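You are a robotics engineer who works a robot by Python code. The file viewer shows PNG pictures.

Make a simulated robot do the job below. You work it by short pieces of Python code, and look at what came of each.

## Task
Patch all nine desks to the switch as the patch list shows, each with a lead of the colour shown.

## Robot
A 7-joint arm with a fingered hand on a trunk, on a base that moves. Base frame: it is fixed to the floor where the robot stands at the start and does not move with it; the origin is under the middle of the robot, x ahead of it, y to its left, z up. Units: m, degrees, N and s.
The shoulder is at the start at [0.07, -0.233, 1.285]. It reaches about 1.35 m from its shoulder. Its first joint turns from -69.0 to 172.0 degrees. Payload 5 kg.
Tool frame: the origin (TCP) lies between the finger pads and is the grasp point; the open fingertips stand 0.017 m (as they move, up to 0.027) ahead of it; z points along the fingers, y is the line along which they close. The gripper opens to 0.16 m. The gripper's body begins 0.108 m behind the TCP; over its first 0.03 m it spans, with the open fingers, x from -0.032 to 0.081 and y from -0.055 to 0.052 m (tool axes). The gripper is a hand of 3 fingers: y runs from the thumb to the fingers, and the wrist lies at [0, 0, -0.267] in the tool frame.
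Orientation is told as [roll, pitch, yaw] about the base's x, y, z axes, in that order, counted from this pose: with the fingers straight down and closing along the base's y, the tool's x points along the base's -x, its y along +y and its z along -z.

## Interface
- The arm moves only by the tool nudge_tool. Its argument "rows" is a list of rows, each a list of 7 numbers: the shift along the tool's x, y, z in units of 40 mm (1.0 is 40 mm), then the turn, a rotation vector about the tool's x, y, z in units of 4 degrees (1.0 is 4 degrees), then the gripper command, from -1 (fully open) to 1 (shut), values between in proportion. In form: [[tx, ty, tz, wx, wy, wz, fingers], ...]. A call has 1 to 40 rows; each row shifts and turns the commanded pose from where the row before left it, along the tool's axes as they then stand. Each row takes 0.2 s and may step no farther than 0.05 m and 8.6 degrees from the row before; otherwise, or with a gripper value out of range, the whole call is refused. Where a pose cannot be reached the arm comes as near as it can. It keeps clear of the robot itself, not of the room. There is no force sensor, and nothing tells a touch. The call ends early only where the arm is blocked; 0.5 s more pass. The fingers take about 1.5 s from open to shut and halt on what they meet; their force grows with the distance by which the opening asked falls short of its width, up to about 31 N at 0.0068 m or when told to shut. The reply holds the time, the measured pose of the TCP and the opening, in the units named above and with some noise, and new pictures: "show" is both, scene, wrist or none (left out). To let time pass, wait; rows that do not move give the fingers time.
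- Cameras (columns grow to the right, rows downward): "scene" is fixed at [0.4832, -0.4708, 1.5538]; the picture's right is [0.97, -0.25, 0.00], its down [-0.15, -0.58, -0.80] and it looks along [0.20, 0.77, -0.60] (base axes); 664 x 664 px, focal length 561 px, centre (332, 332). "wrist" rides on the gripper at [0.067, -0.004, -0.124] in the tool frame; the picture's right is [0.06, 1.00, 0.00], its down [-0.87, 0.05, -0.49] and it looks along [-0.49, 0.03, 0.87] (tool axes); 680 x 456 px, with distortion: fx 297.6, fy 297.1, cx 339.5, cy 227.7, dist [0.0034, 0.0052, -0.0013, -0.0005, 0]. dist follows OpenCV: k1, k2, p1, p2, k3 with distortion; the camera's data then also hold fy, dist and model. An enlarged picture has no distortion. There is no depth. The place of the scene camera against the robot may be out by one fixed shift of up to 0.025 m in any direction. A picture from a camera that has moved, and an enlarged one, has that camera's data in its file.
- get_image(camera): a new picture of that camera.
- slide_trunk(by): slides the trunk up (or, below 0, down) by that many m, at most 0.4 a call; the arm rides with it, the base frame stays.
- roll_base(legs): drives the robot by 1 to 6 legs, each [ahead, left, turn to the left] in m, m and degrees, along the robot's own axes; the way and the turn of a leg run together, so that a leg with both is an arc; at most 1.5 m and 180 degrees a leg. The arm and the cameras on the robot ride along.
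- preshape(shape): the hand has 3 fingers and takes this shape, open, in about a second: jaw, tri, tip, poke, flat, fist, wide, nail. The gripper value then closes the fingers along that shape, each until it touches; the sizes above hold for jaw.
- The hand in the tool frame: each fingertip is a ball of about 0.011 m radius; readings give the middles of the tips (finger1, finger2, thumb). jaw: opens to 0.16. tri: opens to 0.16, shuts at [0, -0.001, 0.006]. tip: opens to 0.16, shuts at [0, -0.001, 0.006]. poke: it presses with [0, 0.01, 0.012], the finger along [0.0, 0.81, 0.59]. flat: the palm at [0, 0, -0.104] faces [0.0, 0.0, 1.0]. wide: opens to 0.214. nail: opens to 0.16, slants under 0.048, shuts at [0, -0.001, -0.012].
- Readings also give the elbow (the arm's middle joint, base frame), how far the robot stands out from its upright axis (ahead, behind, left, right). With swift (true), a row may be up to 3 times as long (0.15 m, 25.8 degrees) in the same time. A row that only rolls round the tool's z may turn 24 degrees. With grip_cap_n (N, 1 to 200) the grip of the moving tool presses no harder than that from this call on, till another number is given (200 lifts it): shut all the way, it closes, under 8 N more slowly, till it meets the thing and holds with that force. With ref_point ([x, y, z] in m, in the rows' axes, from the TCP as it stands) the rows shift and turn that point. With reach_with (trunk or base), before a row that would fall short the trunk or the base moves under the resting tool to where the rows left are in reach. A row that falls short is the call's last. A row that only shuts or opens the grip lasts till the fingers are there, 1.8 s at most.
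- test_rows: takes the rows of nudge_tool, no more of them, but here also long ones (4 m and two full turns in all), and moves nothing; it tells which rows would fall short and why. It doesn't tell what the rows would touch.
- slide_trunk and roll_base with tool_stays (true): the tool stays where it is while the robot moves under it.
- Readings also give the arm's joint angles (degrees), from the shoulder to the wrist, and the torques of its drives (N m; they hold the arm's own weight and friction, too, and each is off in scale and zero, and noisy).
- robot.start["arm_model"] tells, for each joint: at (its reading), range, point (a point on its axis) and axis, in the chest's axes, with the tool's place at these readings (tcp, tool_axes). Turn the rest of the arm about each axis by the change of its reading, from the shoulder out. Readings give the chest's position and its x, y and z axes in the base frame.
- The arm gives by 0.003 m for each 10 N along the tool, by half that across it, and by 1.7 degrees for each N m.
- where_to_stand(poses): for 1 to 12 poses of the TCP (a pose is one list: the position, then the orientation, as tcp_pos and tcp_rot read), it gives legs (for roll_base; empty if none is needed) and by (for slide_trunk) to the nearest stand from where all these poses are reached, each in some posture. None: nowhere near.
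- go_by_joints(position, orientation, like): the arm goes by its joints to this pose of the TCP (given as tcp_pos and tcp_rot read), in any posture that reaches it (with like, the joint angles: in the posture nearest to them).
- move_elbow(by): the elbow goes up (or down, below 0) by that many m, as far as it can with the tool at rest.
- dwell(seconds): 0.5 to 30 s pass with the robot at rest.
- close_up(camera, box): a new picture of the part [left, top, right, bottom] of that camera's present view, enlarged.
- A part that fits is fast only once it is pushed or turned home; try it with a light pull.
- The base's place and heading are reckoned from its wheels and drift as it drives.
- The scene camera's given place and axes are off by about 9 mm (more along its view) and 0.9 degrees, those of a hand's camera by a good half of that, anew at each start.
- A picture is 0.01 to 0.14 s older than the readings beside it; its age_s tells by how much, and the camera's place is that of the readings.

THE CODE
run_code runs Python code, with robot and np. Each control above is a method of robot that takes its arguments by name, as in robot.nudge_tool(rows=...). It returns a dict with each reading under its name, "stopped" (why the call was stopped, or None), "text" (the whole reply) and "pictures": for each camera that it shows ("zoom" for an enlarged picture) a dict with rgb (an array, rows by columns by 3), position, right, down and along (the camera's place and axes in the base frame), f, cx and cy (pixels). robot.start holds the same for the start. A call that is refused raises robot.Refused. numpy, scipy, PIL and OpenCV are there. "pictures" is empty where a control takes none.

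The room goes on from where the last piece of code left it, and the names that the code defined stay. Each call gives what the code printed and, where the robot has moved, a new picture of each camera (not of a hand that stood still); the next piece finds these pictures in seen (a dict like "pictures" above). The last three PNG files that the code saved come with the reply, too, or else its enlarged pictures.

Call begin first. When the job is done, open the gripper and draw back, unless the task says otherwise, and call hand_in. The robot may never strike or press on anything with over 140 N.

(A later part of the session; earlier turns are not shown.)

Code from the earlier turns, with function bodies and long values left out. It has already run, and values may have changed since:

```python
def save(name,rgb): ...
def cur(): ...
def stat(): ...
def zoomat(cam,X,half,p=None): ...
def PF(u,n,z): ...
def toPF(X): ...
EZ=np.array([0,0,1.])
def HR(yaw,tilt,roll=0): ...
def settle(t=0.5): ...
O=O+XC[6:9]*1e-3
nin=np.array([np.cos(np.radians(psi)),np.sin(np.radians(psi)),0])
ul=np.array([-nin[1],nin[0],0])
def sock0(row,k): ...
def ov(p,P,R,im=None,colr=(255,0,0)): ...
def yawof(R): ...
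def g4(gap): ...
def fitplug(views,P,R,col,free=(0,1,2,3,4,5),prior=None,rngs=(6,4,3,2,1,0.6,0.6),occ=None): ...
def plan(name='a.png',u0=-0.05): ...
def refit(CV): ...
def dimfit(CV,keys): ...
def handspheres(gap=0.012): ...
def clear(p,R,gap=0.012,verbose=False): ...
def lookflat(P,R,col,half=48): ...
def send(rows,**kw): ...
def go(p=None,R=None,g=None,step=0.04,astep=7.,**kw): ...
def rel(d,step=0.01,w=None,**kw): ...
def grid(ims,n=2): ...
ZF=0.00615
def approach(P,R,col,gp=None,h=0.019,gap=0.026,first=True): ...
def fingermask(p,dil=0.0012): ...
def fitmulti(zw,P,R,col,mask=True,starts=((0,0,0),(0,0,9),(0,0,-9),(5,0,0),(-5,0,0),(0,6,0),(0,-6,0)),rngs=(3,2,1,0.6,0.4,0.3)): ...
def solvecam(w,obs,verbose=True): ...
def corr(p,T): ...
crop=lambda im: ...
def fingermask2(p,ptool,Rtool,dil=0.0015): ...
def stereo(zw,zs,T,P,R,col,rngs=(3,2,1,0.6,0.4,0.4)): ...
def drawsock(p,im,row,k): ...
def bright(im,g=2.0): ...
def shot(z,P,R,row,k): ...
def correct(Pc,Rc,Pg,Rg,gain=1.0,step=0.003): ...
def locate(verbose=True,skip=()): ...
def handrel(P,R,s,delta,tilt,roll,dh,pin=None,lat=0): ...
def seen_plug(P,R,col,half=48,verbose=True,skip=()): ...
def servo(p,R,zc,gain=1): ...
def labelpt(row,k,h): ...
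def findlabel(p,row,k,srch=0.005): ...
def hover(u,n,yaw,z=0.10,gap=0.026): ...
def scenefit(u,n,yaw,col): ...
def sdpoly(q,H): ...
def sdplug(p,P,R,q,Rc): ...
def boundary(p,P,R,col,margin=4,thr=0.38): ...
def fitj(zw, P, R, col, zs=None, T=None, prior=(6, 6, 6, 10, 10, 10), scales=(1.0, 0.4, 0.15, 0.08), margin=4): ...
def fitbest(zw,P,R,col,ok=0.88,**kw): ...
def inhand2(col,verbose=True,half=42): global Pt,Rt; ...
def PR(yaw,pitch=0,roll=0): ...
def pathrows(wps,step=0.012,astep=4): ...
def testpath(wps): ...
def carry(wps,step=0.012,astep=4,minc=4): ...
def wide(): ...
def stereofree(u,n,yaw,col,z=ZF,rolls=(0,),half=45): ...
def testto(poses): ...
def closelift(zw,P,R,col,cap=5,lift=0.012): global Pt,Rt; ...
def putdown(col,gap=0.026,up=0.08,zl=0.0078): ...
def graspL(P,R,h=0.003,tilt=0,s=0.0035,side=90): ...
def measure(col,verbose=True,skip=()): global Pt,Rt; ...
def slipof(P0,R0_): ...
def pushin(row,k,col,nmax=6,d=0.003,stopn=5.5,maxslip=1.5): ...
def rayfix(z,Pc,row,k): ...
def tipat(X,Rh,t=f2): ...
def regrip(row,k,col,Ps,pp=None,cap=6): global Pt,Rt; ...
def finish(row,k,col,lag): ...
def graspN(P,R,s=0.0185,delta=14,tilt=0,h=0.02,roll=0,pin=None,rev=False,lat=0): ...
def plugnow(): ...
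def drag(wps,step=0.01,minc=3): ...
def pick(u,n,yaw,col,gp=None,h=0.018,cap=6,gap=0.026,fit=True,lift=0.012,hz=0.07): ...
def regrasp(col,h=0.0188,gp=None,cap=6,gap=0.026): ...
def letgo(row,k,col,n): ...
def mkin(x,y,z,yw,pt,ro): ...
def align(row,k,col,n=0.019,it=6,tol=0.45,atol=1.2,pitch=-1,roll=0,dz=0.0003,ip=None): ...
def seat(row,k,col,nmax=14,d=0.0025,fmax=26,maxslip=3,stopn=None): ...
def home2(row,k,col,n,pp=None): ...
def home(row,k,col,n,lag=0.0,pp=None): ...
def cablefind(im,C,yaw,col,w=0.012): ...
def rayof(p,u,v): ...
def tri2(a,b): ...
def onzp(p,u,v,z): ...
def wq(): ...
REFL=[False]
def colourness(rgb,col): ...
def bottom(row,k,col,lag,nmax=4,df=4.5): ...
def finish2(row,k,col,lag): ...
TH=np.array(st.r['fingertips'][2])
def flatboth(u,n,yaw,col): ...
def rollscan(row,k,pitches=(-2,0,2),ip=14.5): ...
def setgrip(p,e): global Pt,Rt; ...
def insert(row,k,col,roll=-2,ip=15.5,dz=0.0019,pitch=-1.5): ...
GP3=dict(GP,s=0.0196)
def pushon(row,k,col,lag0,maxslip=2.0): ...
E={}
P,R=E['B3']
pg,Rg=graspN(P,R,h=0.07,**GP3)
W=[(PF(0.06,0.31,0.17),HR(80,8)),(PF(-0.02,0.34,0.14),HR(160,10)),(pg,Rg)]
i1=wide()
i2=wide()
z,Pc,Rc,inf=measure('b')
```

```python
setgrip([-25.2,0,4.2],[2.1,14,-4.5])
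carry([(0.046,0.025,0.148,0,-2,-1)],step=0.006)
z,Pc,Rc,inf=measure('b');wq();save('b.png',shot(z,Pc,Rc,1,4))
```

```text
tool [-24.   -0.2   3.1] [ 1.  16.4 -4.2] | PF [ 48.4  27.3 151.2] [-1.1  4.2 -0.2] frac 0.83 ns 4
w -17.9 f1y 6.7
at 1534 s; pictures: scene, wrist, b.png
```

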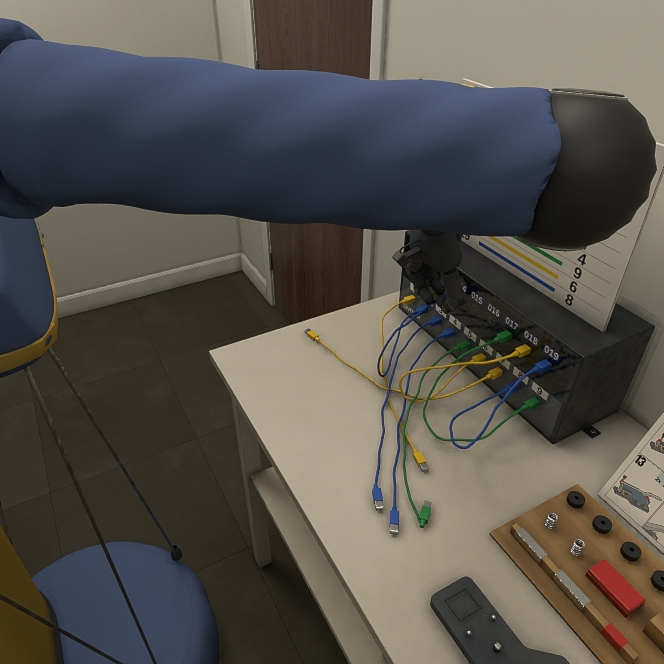

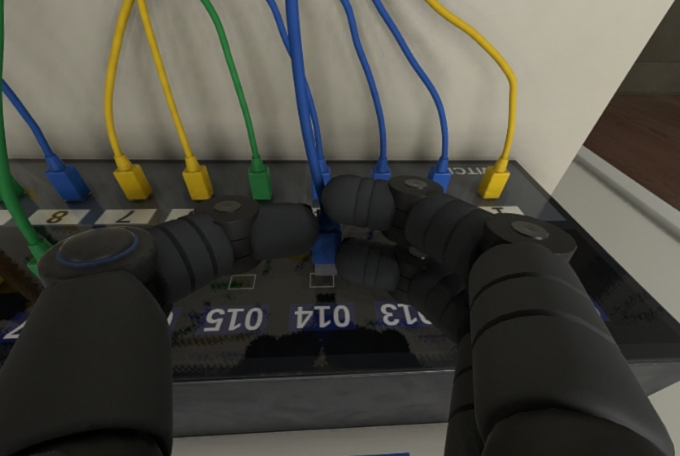

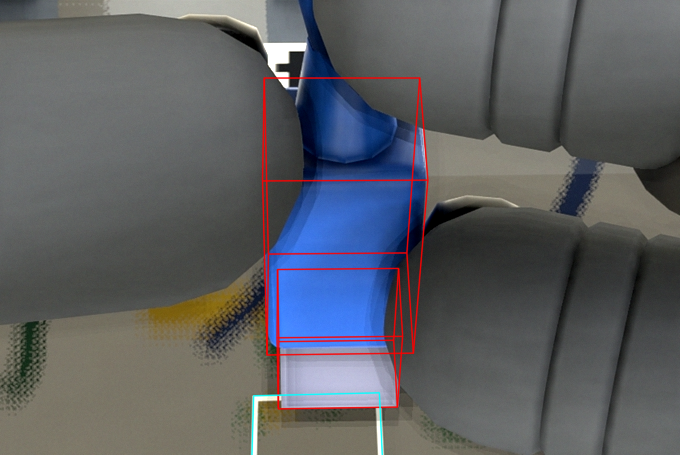

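```python
def mouth(row,k,col,roll=-2,ip=15.5,dz=0.0019,pitch=-1.5):
    REFL[0]=False
    z,Pc,Rc=align(row,k,col,roll=roll,pitch=pitch,ip=ip,dz=dz,n=0.0185,tol=0.45,it=4);ims=[shot(z,Pc,Rc,row,k)]
    REFL[0]=row==1
    rel(nin*(toPF(Pc)[1]-0.0155),step=0.003);settle();Pg=toPF(sock0(row,k))+[0,0,dz]
    for i in range(4):
        z,Pc,Rc,inf=measure(col,skip=[(row,k)]);e=Pg-toPF(Pc)
        if abs(e[0])<0.00045 and abs(e[2])<0.0007 or i==3: break
        rel((ul*e[0]+EZ*e[2])*0.8,step=0.003);settle()
    ims.append(shot(z,Pc,Rc,row,k));save('a.png',grid(ims));save('b.png',bright(zoomat('wrist',sock0(row,k)-nin*0.003,22)['rgb']))
mouth(1,4,'b',roll=-1,ip=15,dz=0.0022)
```

```text
tool [-24.1  -0.2   3.2] [ 0.9 16.9 -4.4] | PF [ 48.4  27.2 151. ] [-1.1  4.7 -0.4] frac 0.82 ns 4
tool [-24.   -0.2   3.2] [ 1.  17.1 -4.4] | PF [ 45.8  18.3 146.7] [-0.1  3.6 -1. ] frac 0.89 ns 4
clear {'table': (141.0, 15), 'panel': (19.5, 21), 'list': (68.6, 24), 'plugs': (67.1, 42)}
tool [-24.6  -0.3   3.3] [ 0.6 12.  -5.8] | PF [ 45.6  15.1 146.5] [-0.7 -1.5 -2.3] frac 0.84 ns 2
at 1537 s; pictures: scene, wrist, a.png, b.png
```

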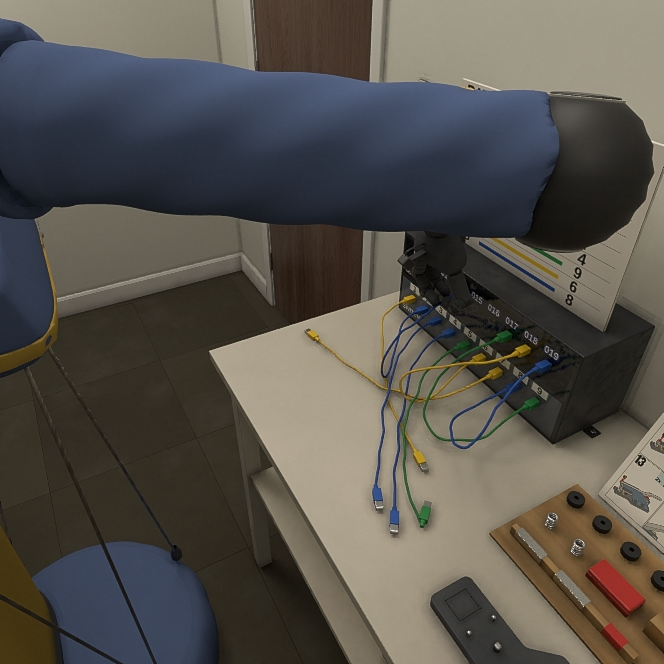

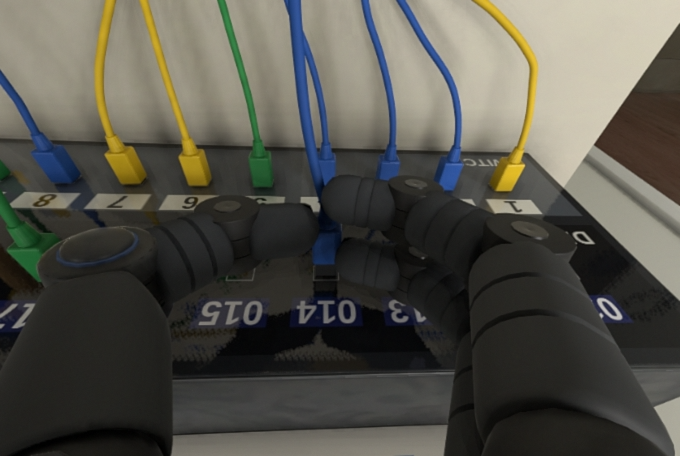

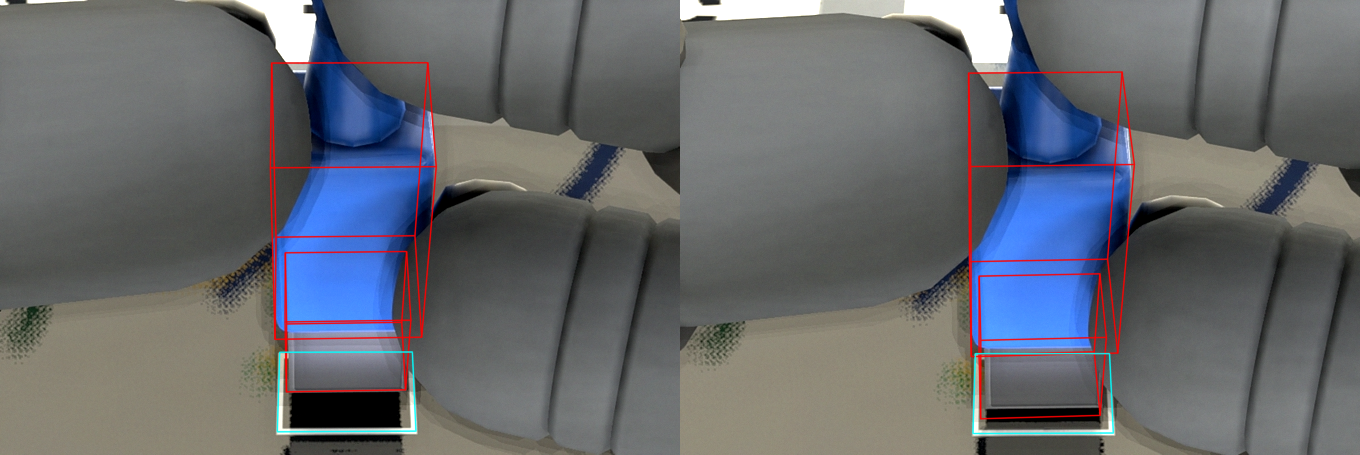

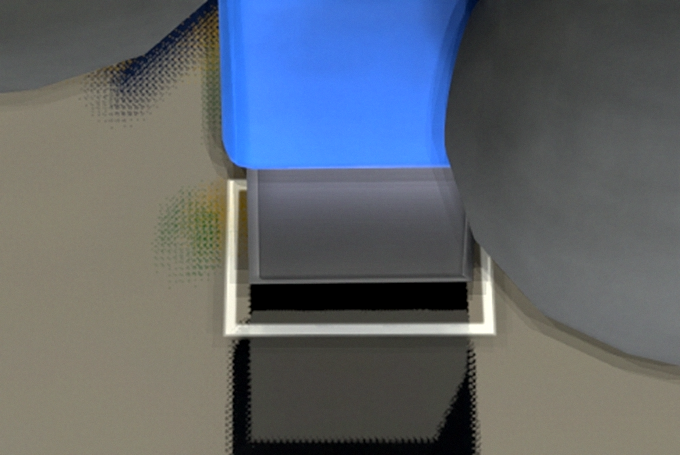

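```python
rel(EZ*0.0012,step=0.003);settle();z,Pc,Rc,inf=measure('b',skip=[(1,4)]);save('b.png',bright(zoomat('wrist',sock0(1,4)-nin*0.003,22)['rgb']))
lag,n=pushon(1,4,'b',0,maxslip=3)
```

```text
tool [-24.9  -0.3   2.8] [ 0.5  5.1 -6.1] | PF [ 45.1  14.7 147.5] [-1.2 -8.3 -2.5] frac 0.85 ns 2
  n 10.5 F -0.8 lag -0.8 slip 1.1 rot 10.7 [ 45.6  11.7 146.1] [-1.   2.3 -2.5] frac 0.91 14.3 65.9
  n 9.5 F 1.9 lag 0.0 slip 1.6 rot 12.7 [ 45.9  12.3 147.5] [0.1 4.2 0.5] frac 0.91 13.6 65.5
w -17.6 f1y 6.9
at 1540 s; pictures: scene, wrist, b.png, a.png
```

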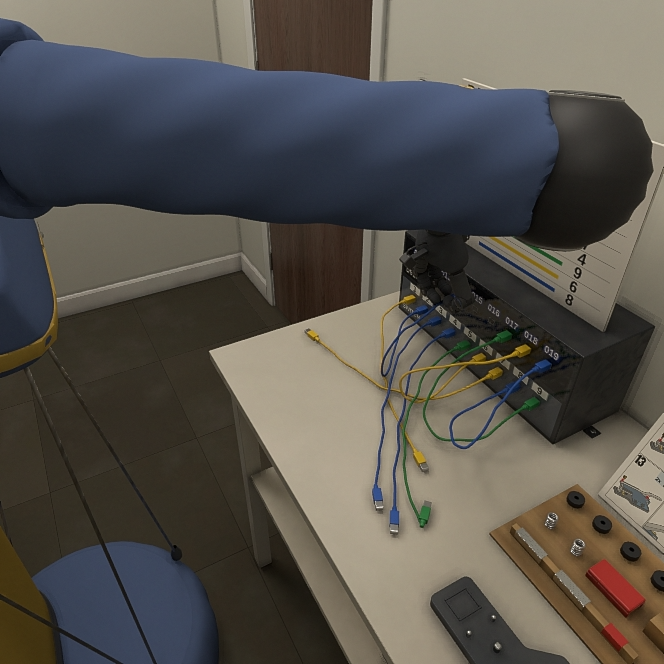

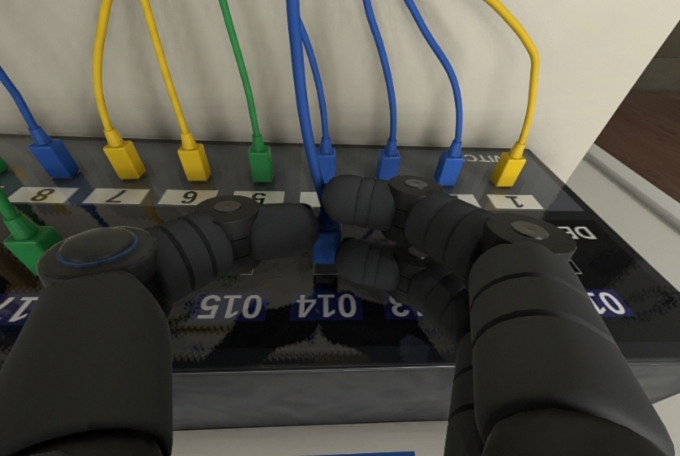

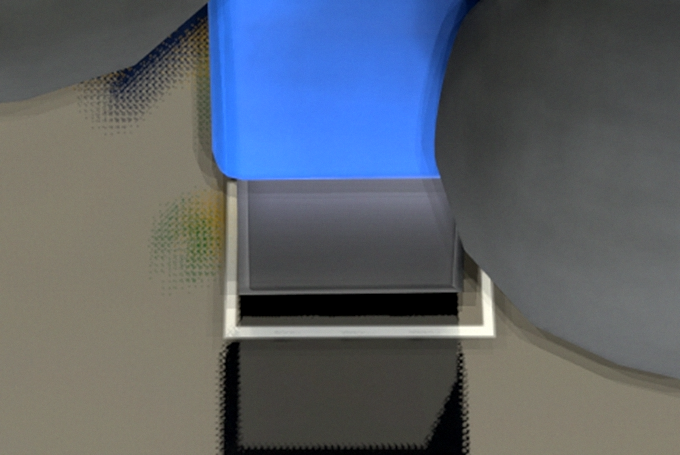

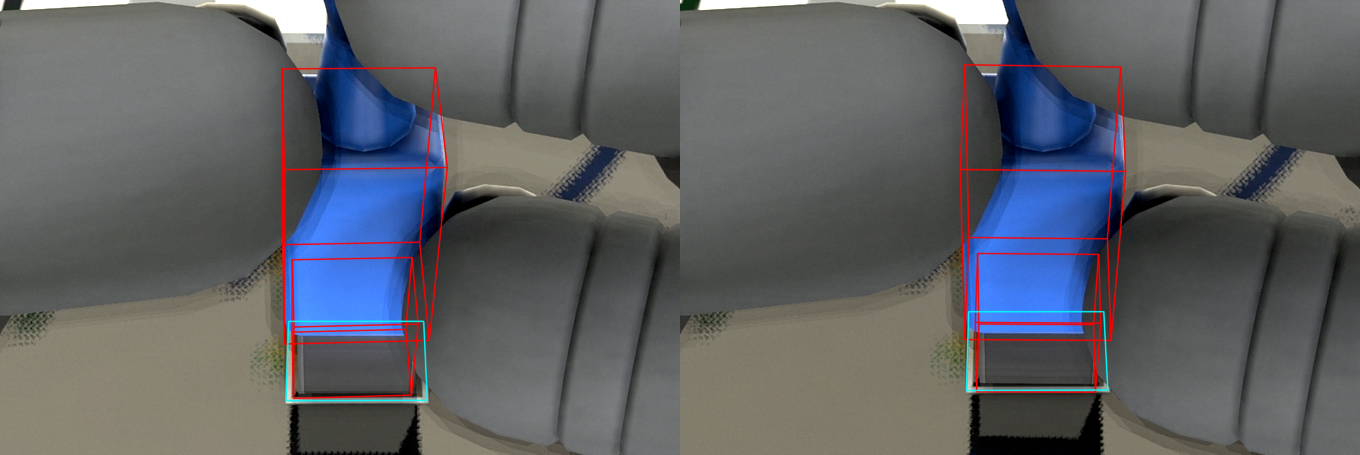

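```python
lag,n=pushon(1,4,'b',lag,maxslip=3)
```

```text
n 7.6 F 0.7 lag -0.9 slip 0.5 rot 1.0 [ 45.9   9.9 147. ] [-0.3  5.1  0.4] frac 0.93 10.9 64.9
  n 6.4 F 1.0 lag -0.8 slip 0.5 rot 1.0 [ 45.7   8.8 147.2] [0.2 5.2 0.4] frac 0.92 9.8 64.1
  n 5.4 F 3.8 lag 1.5 slip 0.4 rot 0.4 [ 45.8   7.9 147.2] [-0.2  4.5  0.3] frac 0.91 8.6 64.0
  n 4.4 F 6.0 lag 3.0 slip 0.2 rot 3.2 [ 45.5   6.4 146.7] [-0.6  2.2 -2. ] frac 0.88 7.6 63.7
  n 3.9 F 8.3 lag 4.6 slip 0.4 rot 3.6 [ 45.5   6.1 147. ] [-0.5  1.7 -1.9] frac 0.87 7.3 63.7
  n 0.7 F 4.8 lag 2.4 slip 0.5 rot 2.3 [ 45.5   3.  147.1] [-0.3  4.5 -1.8] frac 0.95 3.7 62.7
w -17.3 f1y 6.9
  dF 1.1 dlag 0.5
  dF 3.4 dlag 2.1
  dF 5.6 dlag 3.0
 pull F -4.5 lag -2.0
 seat [ 45.98  -0.26 145.  ] {'n': [108], 'inl': 64, 'med': 0.105}
[(0, 5), (0, 6), (0, 7), (0, 9), (0, 8), (1, 9), (1, 7), (1, 8), (0, 1), (0, 4), (0, 3), (0, 2), (1, 4)]
at 1555 s; pictures: scene, wrist, a.png
```

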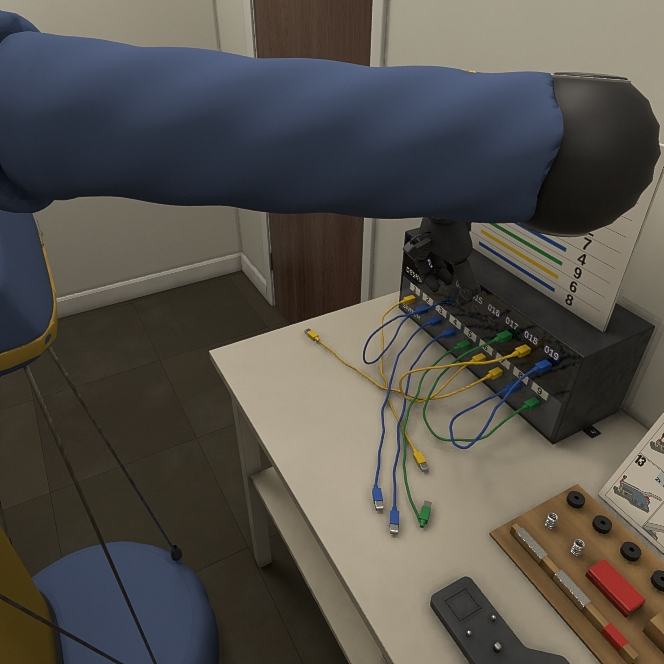

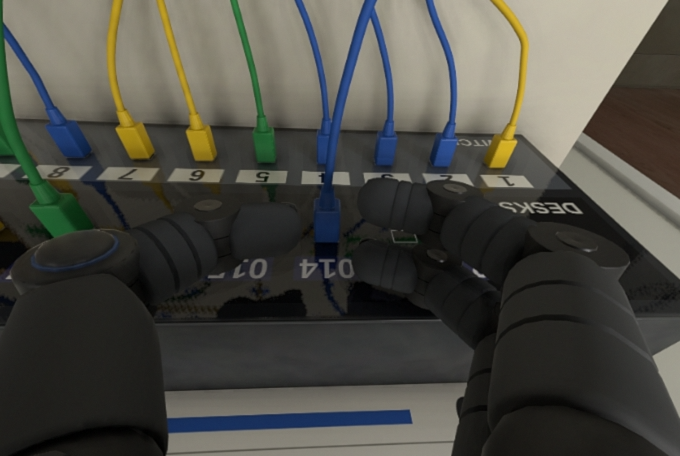

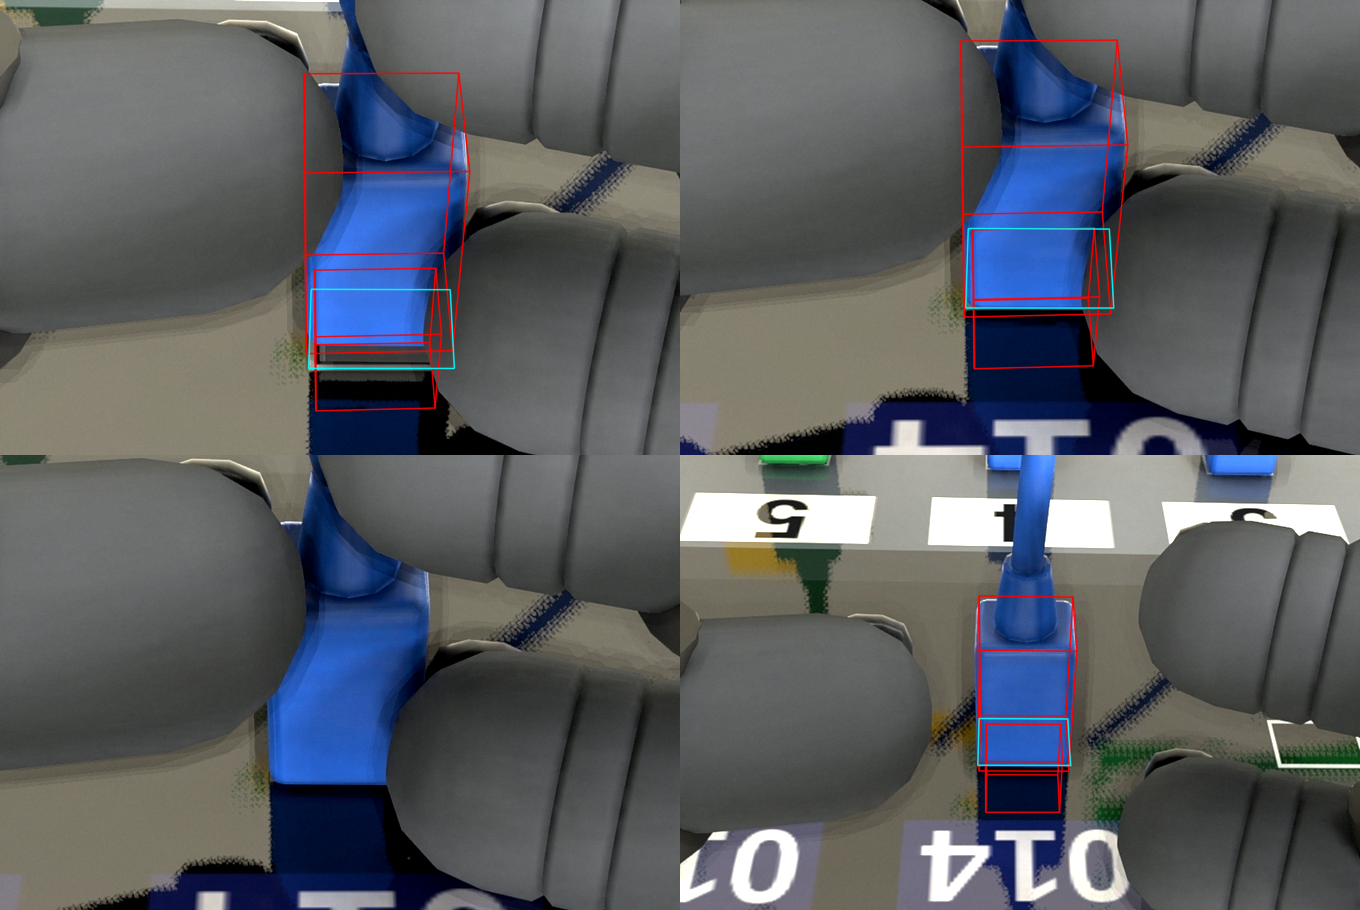

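```python
rel(EZ*0.04-nin*0.03,step=0.012)
Rh=HR(-15,0,9);p1=tipat(PF(-0.19,0.308,0.06),Rh,TH);print(testto([(PF(0.0,0.25,0.2),HR(0,5)),(p1,Rh),(p1-EZ*0.05,Rh)]))
go(PF(0.0,0.25,0.2),HR(0,5));go(p1+EZ*0.04,Rh,g=-1);go(p1,Rh);settle();stat()
Pw,Rw,i1=flatboth(-0.197,0.3316,-117,'b');save('a.png',i1)
def rake(Pw,Rw,Rh,s,side,dirs,step=0.012,off=0.0195,half=85):
    X=Pw-Rw[:,0]*s+side*Rw[:,1]*off;X[2]=O[2]+0.0148
    go(tipat(X+EZ*0.014,Rh,TH),Rh,step=0.008);settle();p,R=cur();e=X+EZ*0.014-(p+R@TH)
    rel(e*[0.5,0.5,0]-EZ*0.0125,step=0.003);settle();p,R=cur();print('thumb',(toPF(p+R@TH)*1e3).round(1),'aim',(toPF(X)*1e3).round(1));ims=[zoomat('wrist',X,half)['rgb']]
    for dd in dirs:
        rel(PR(dd)[:,0]*step,step=0.003);settle();p,R=cur();ims.append(zoomat('wrist',p+R@TH,half)['rgb'])
    return ims
```

```text
every row is in reach
t 1560.6 pos [0.7003, 0.1321, 0.8779] rot [9.0, -0.1, 0.1] gap 0.1591 err [-0.7 -0.4 -0.8] [ 0.   -0.1   0.02] q [87.2, 56.4, -114.9, 123.5, -58.7, -14.4, 76.1] chest [0.0904, 0.2448, 1.4331]
scene [-191.7  328.2    6.1] -113.0 39 wrist [-195.2  332.4    6.1] -114.4 135
at 1561 s; pictures: scene, wrist, a.png
```

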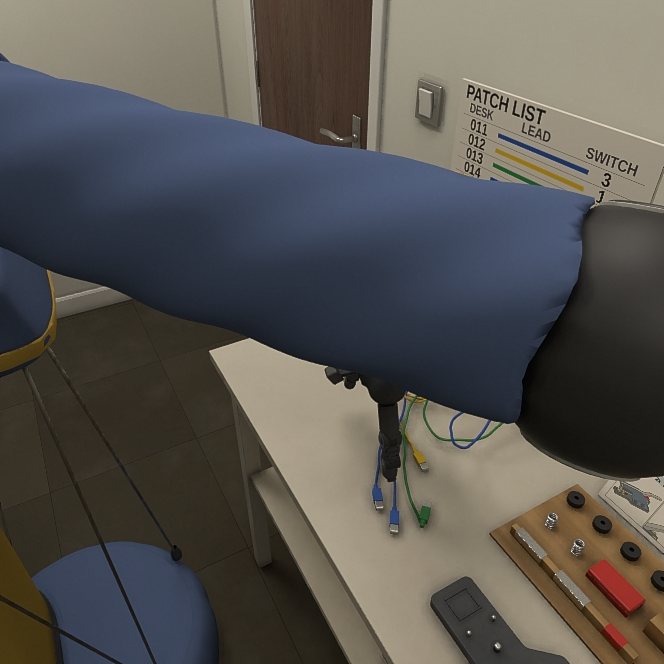

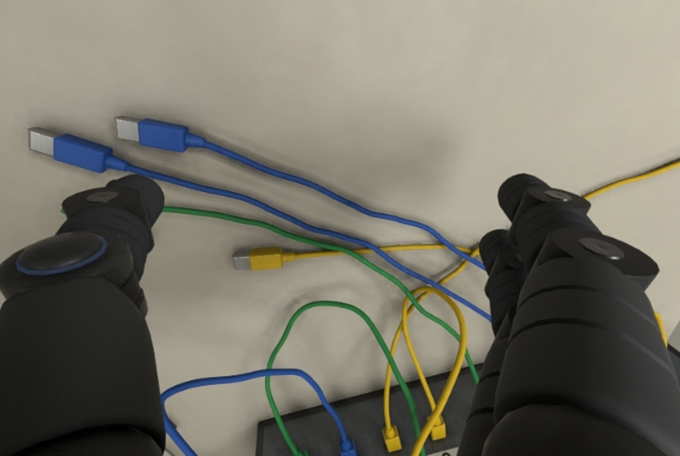

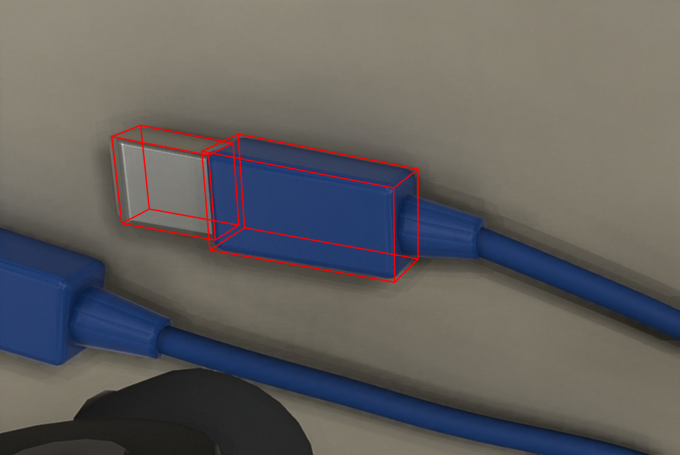

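```python
X=Pw-Rw[:,0]*0.015+Rw[:,1]*0.0185;X[2]=O[2]+0.0185
go(tipat(X+EZ*0.012,Rh,TH),Rh,step=0.008);settle();p,R=cur();e=X+EZ*0.012-(p+R@TH)
rel(e*[0.5,0.5,0]-EZ*0.0105,step=0.003);settle();p,R=cur();print('thumb',(toPF(p+R@TH)*1e3).round(1),'aim',(toPF(X)*1e3).round(1));ims=[zoomat('wrist',X,85)['rgb']]
for dd,dz in((156,0),(156,-0.003),(150,0)):
    rel(PR(dd)[:,0]*0.013+EZ*dz,step=0.003);settle();p,R=cur();ims.append(zoomat('wrist',p+R@TH+PR(156)[:,0]*0.01,85)['rgb']);print((toPF(p+R@TH)*1e3).round(1))
save('a.png',grid(ims))
```

```text
thumb [-191.4  311.4   18.9] aim [-189.2  309.4   18.5]
[-185.9  322.3   20.3]
[-179.8  333.4   15.9]
[-171.9  346.9   16.5]
at 1570 s; pictures: scene, wrist, a.png
```

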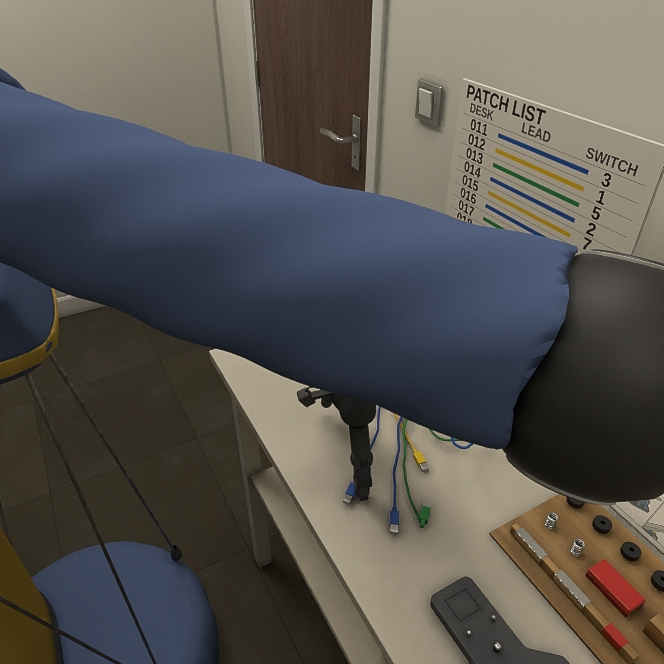

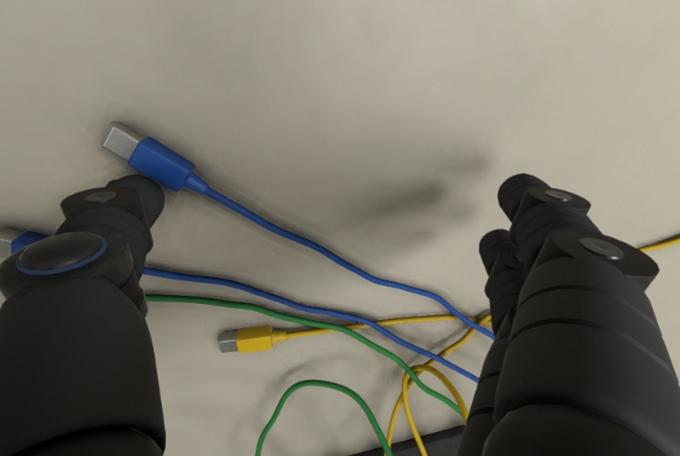

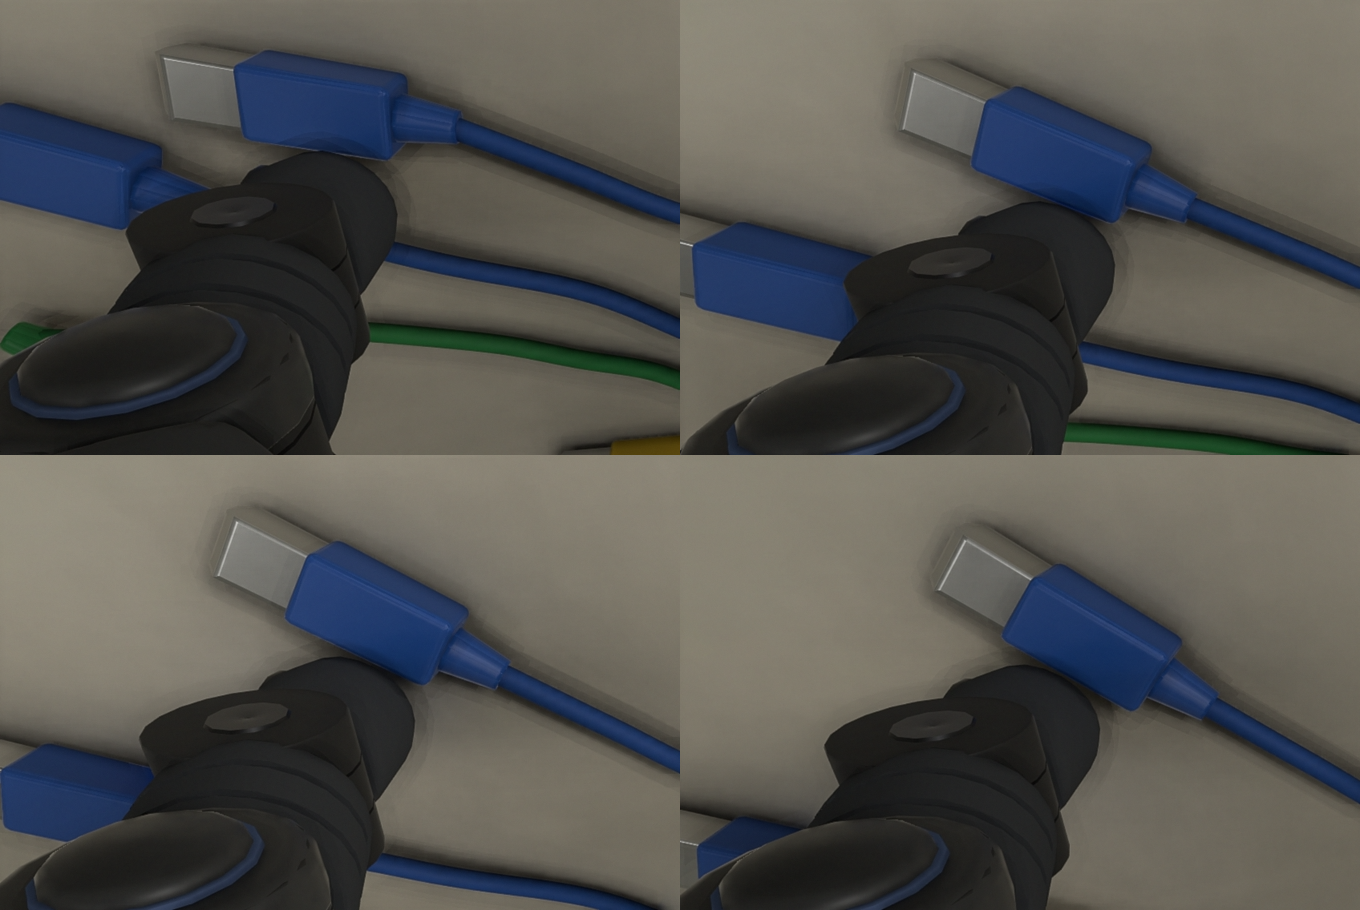

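```python
rel(PR(140)[:,0]*0.010,step=0.003);rel(-PR(140)[:,0]*0.004+EZ*0.004,step=0.003);rel(EZ*0.05,step=0.015);settle()
def wristfit(u,n,yaw,col,half=60):
    P0=PF(u,n,ZF);zw=zoomat('wrist',P0-PR(yaw)[:,0]*0.01,half);best=None
    for dy in(0,-12,12):
        for du,dn in((0,0),(0.005,0),(-0.005,0),(0,0.005),(0,-0.005)):
            P,R,inf=fitplug([zw],PF(u+du,n+dn,ZF),PR(yaw+dy),col,free=(0,1,5))
            if best is None or inf['inl']>best[2]['inl']: best=(P,R,inf)
            if best[2]['inl']>95: break
        if best[2]['inl']>95: break
    print('wrist',(toPF(best[0])*1e3).round(1),round(yawof(best[1]),1),best[2]);return best[0],best[1],ov(zw,best[0],best[1])
Pw,Rw,i1=wristfit(-0.163,0.378,-140,'b');save('b.png',i1)
pg,Rg=graspN(Pw,Rw,h=0.07,**GP3)
W=[(PF(-0.1,0.33,0.15),HR(70,8)),(PF(-0.11,0.34,0.13),HR(150,10)),(pg,Rg),graspN(Pw,Rw,h=0.017,**GP3)];tx=testto(W);print(tx);assert tx.startswith('every')
for p_,R_ in W[:3]: go(p_,R_,g=g4(0.025))
settle();stat();q=toPF(Pw)
inf=pick(q[0],q[1],yawof(Rw),'b',gp=GP3,h=0.0168,cap=7.5,gap=0.025,fit=False);wq()
```

```text
wrist [-157.8  373.6    6.1] -144.0 {'n': [131], 'inl': 107, 'med': 0.059}
every row is in reach
t 1583.9 pos [0.6436, 0.0777, 0.8553] rot [-0.7, -10.8, -124.1] gap 0.0256 err [-0.6  1.  -0.9] [-0.02 -0.31 -0.19] q [94.8, 46.4, -127.3, 124.9, -68.6, -9.6, -146.5] chest [0.0897, 0.2458, 1.4173]
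flat [-157.8  370.3    6.1] -144.2 {'n': [114], 'inl': 111, 'med': 0.041} | freez [-158.   370.6    5.7] {'n': [114], 'inl': 111, 'med': 0.039}
flat [-158.5  370.7    6.1] -144.0 {'n': [109], 'inl': 100, 'med': 0.056} | freez [-157.8  369.9    7.2] {'n': [108], 'inl': 105, 'med': 0.022}
flat [-157.9  370.9    6.1] -144.0 {'n': [108], 'inl': 99, 'med': 0.04} | freez [-157.2  370.1    7.1] {'n': [108], 'inl': 105, 'med': 0.035}
 off (along,lat,up) [ 0.8  0.2 -2.2]
flat [-158.3  371.7    6.1] -144.0 {'n': [108], 'inl': 94, 'med': 0.059} | freez [-157.5  370.7    7.3] {'n': [108], 'inl': 105, 'med': 0.037}
 off (along,lat,up) [ 0.3 -0.3  0.3]
inhand [-25.6   1.2   2. ] [ 5.2 12.1 -3.1] {'inl': 91, 'n': [107, 0], 'med': 0.018, 'frac': 0.9, 'cost': 1.06} [[0.0155, 0.0058, -0.012], [-0.0153, 0.0144, -0.0127], [0.0004, -0.0165, -0.0134]]
inhand [-25.1   0.5   5.3] [ 2.8 15.8 -3.1] {'inl': 87, 'n': [99, 0], 'med': 0.02, 'frac': 0.92, 'cost': 1.09} [[0.0149, 0.0055, -0.0102], [-0.0149, 0.015, -0.0113], [0.0, -0.0163, -0.0131]]
t 1594.5 pos [0.6477, 0.0767, 0.8159] rot [-1.1, -10.9, -123.9] gap 0.0026 err [0.2 0.  2.1] [0.12 0.07 0.08] q [88.8, 45.8, -126.5, 120.1, -66.4, -12.6, -150.1] chest [0.0898, 0.2453, 1.431]
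w -17.5 f1y 5.5
at 1595 s; pictures: scene, wrist, b.png, a.png
```

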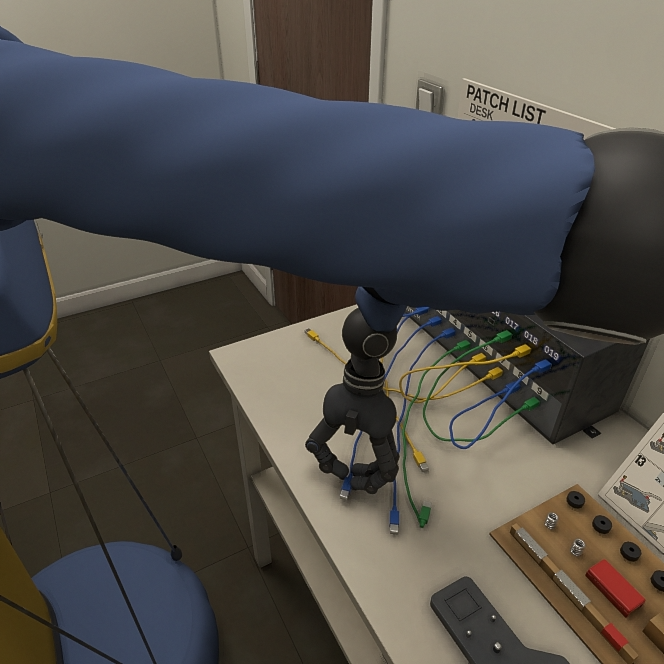

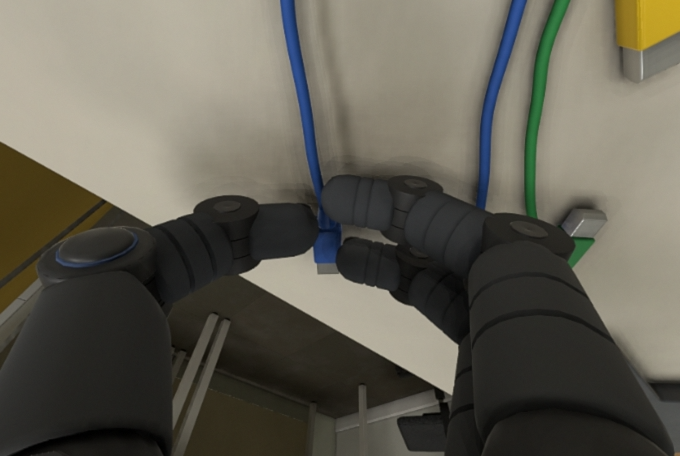

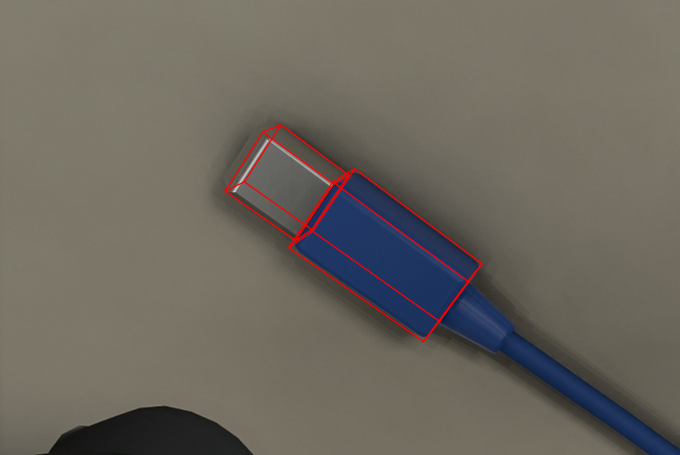

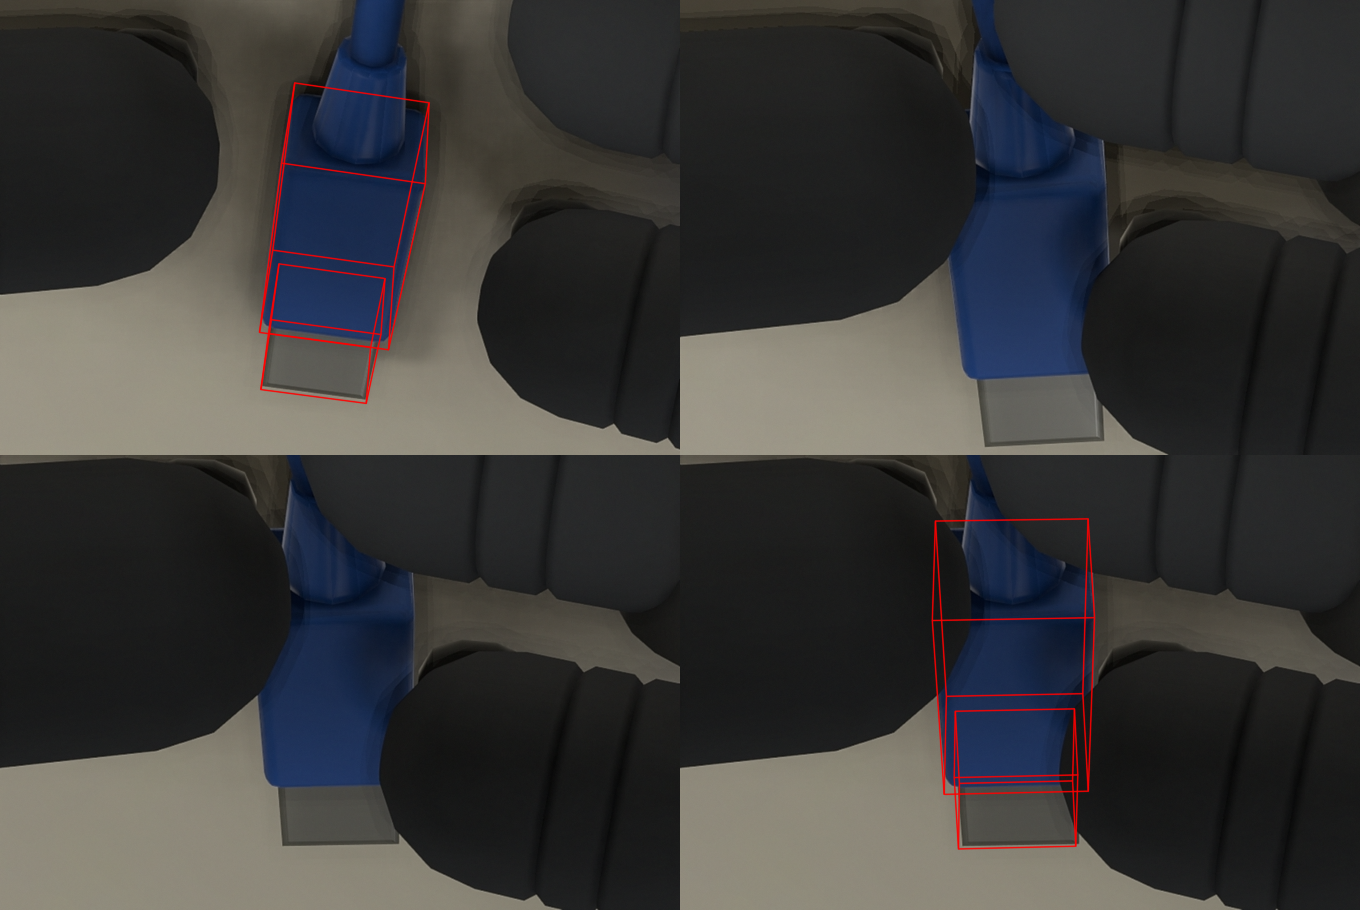

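```python
carry([(-0.135,0.385,0.04,208,0,-3),(-0.02,0.435,0.05,190,0,-3),(0.12,0.44,0.06,165,0,-3),(0.25,0.385,0.075,132,0,-3)]);i1=wide()
carry([(0.31,0.27,0.12,92,0,-3),(0.275,0.145,0.17,48,0,-3)]);i2=wide()
carry([(0.215,0.07,0.17,14,0,-2),(0.184,0.032,0.152,0,-2,-1)])
z,Pc,Rc,inf=measure('b');wq();save('a.png',grid([i1,i2,wide()]));save('b.png',shot(z,Pc,Rc,1,1));stat()
```

```text
tool [-23.9   0.2   4.7] [ 1.4 18.5 -0.7] | PF [185.5  36.8 152.9] [-0.9  4.9  1.7] frac 0.92 ns 4
w -16.9 f1y 5.5
t 1612.1 pos [0.8447, 0.4709, 0.95] rot [2.7, -13.6, 11.8] gap 0.0013 err [-0.6  0.8 -1.1] [-0.16  0.01  0.16] q [89.0, 19.7, -103.4, 98.3, -71.6, -16.2, 79.6] chest [0.0901, 0.2477, 1.4243]
at 1612 s; pictures: scene, wrist, a.png, b.png
```

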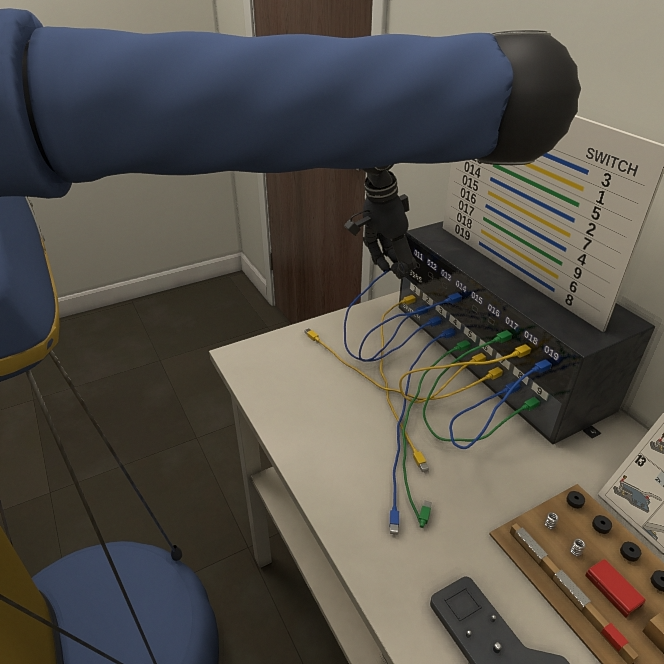

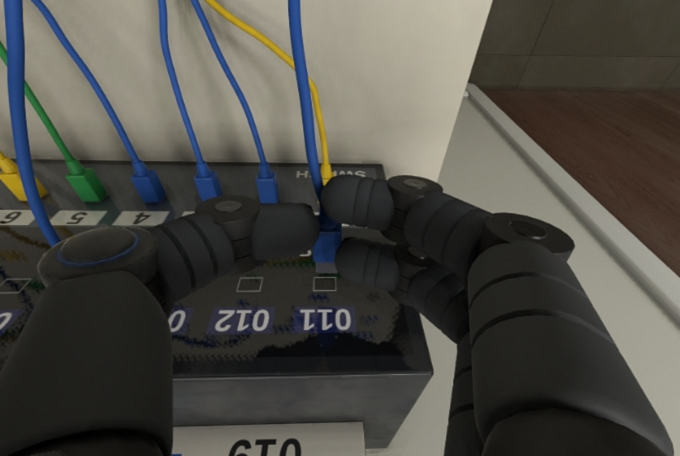

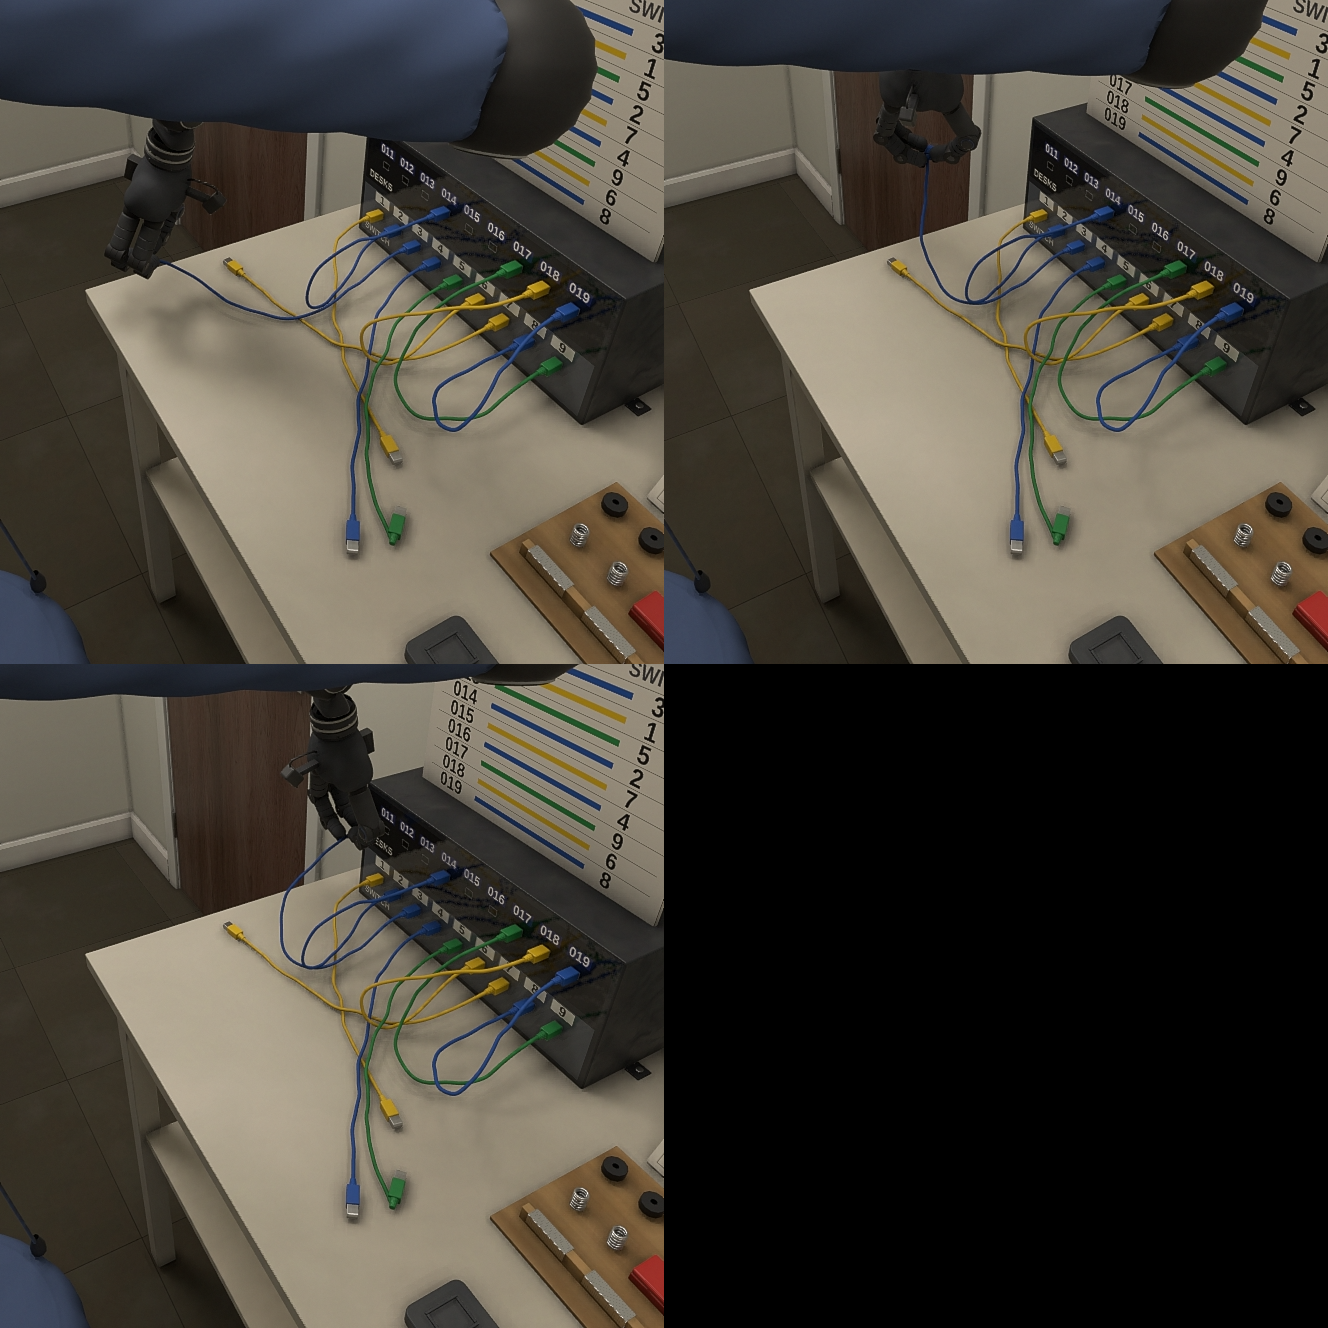

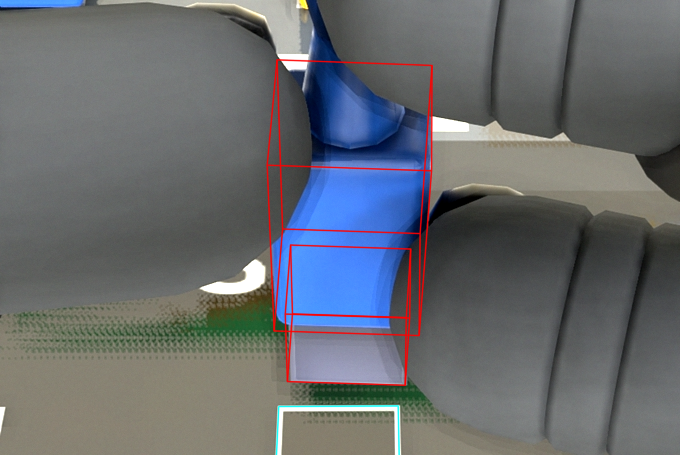

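```python
mouth(1,1,'b',roll=0,ip=16.5,dz=0.0026)
```

```text
tool [-23.9   0.2   4.7] [ 1.4 18.7 -0.6] | PF [185.5  36.8 152.9] [-0.9  5.   1.8] frac 0.92 ns 4
tool [-23.4   0.2   3.9] [ 1.5 17.2 -0.6] | PF [184.5  18.8 147.9] [-0.2  2.2 -0. ] frac 0.89 ns 3
tool [-23.4   0.3   3.5] [ 1.5 13.9 -0.5] | PF [184.5  19.  148.3] [-0.3 -1.1  0.1] frac 0.88 ns 3
tool [-23.4   0.3   3.9] [ 1.5 17.3 -0.2] | PF [183.7  18.  147.5] [0.4 2.3 0.5] frac 0.94 ns 3
clear {'table': (141.2, 15), 'panel': (19.3, 21), 'list': (70.4, 23), 'plugs': (69.7, 42)}
tool [-22.8   0.4   2.9] [ 1.9 15.3  0.2] | PF [184.1  16.  148.1] [0.8 0.6 0.9] frac 0.88 ns 3
at 1617 s; pictures: scene, wrist, a.png, b.png
```

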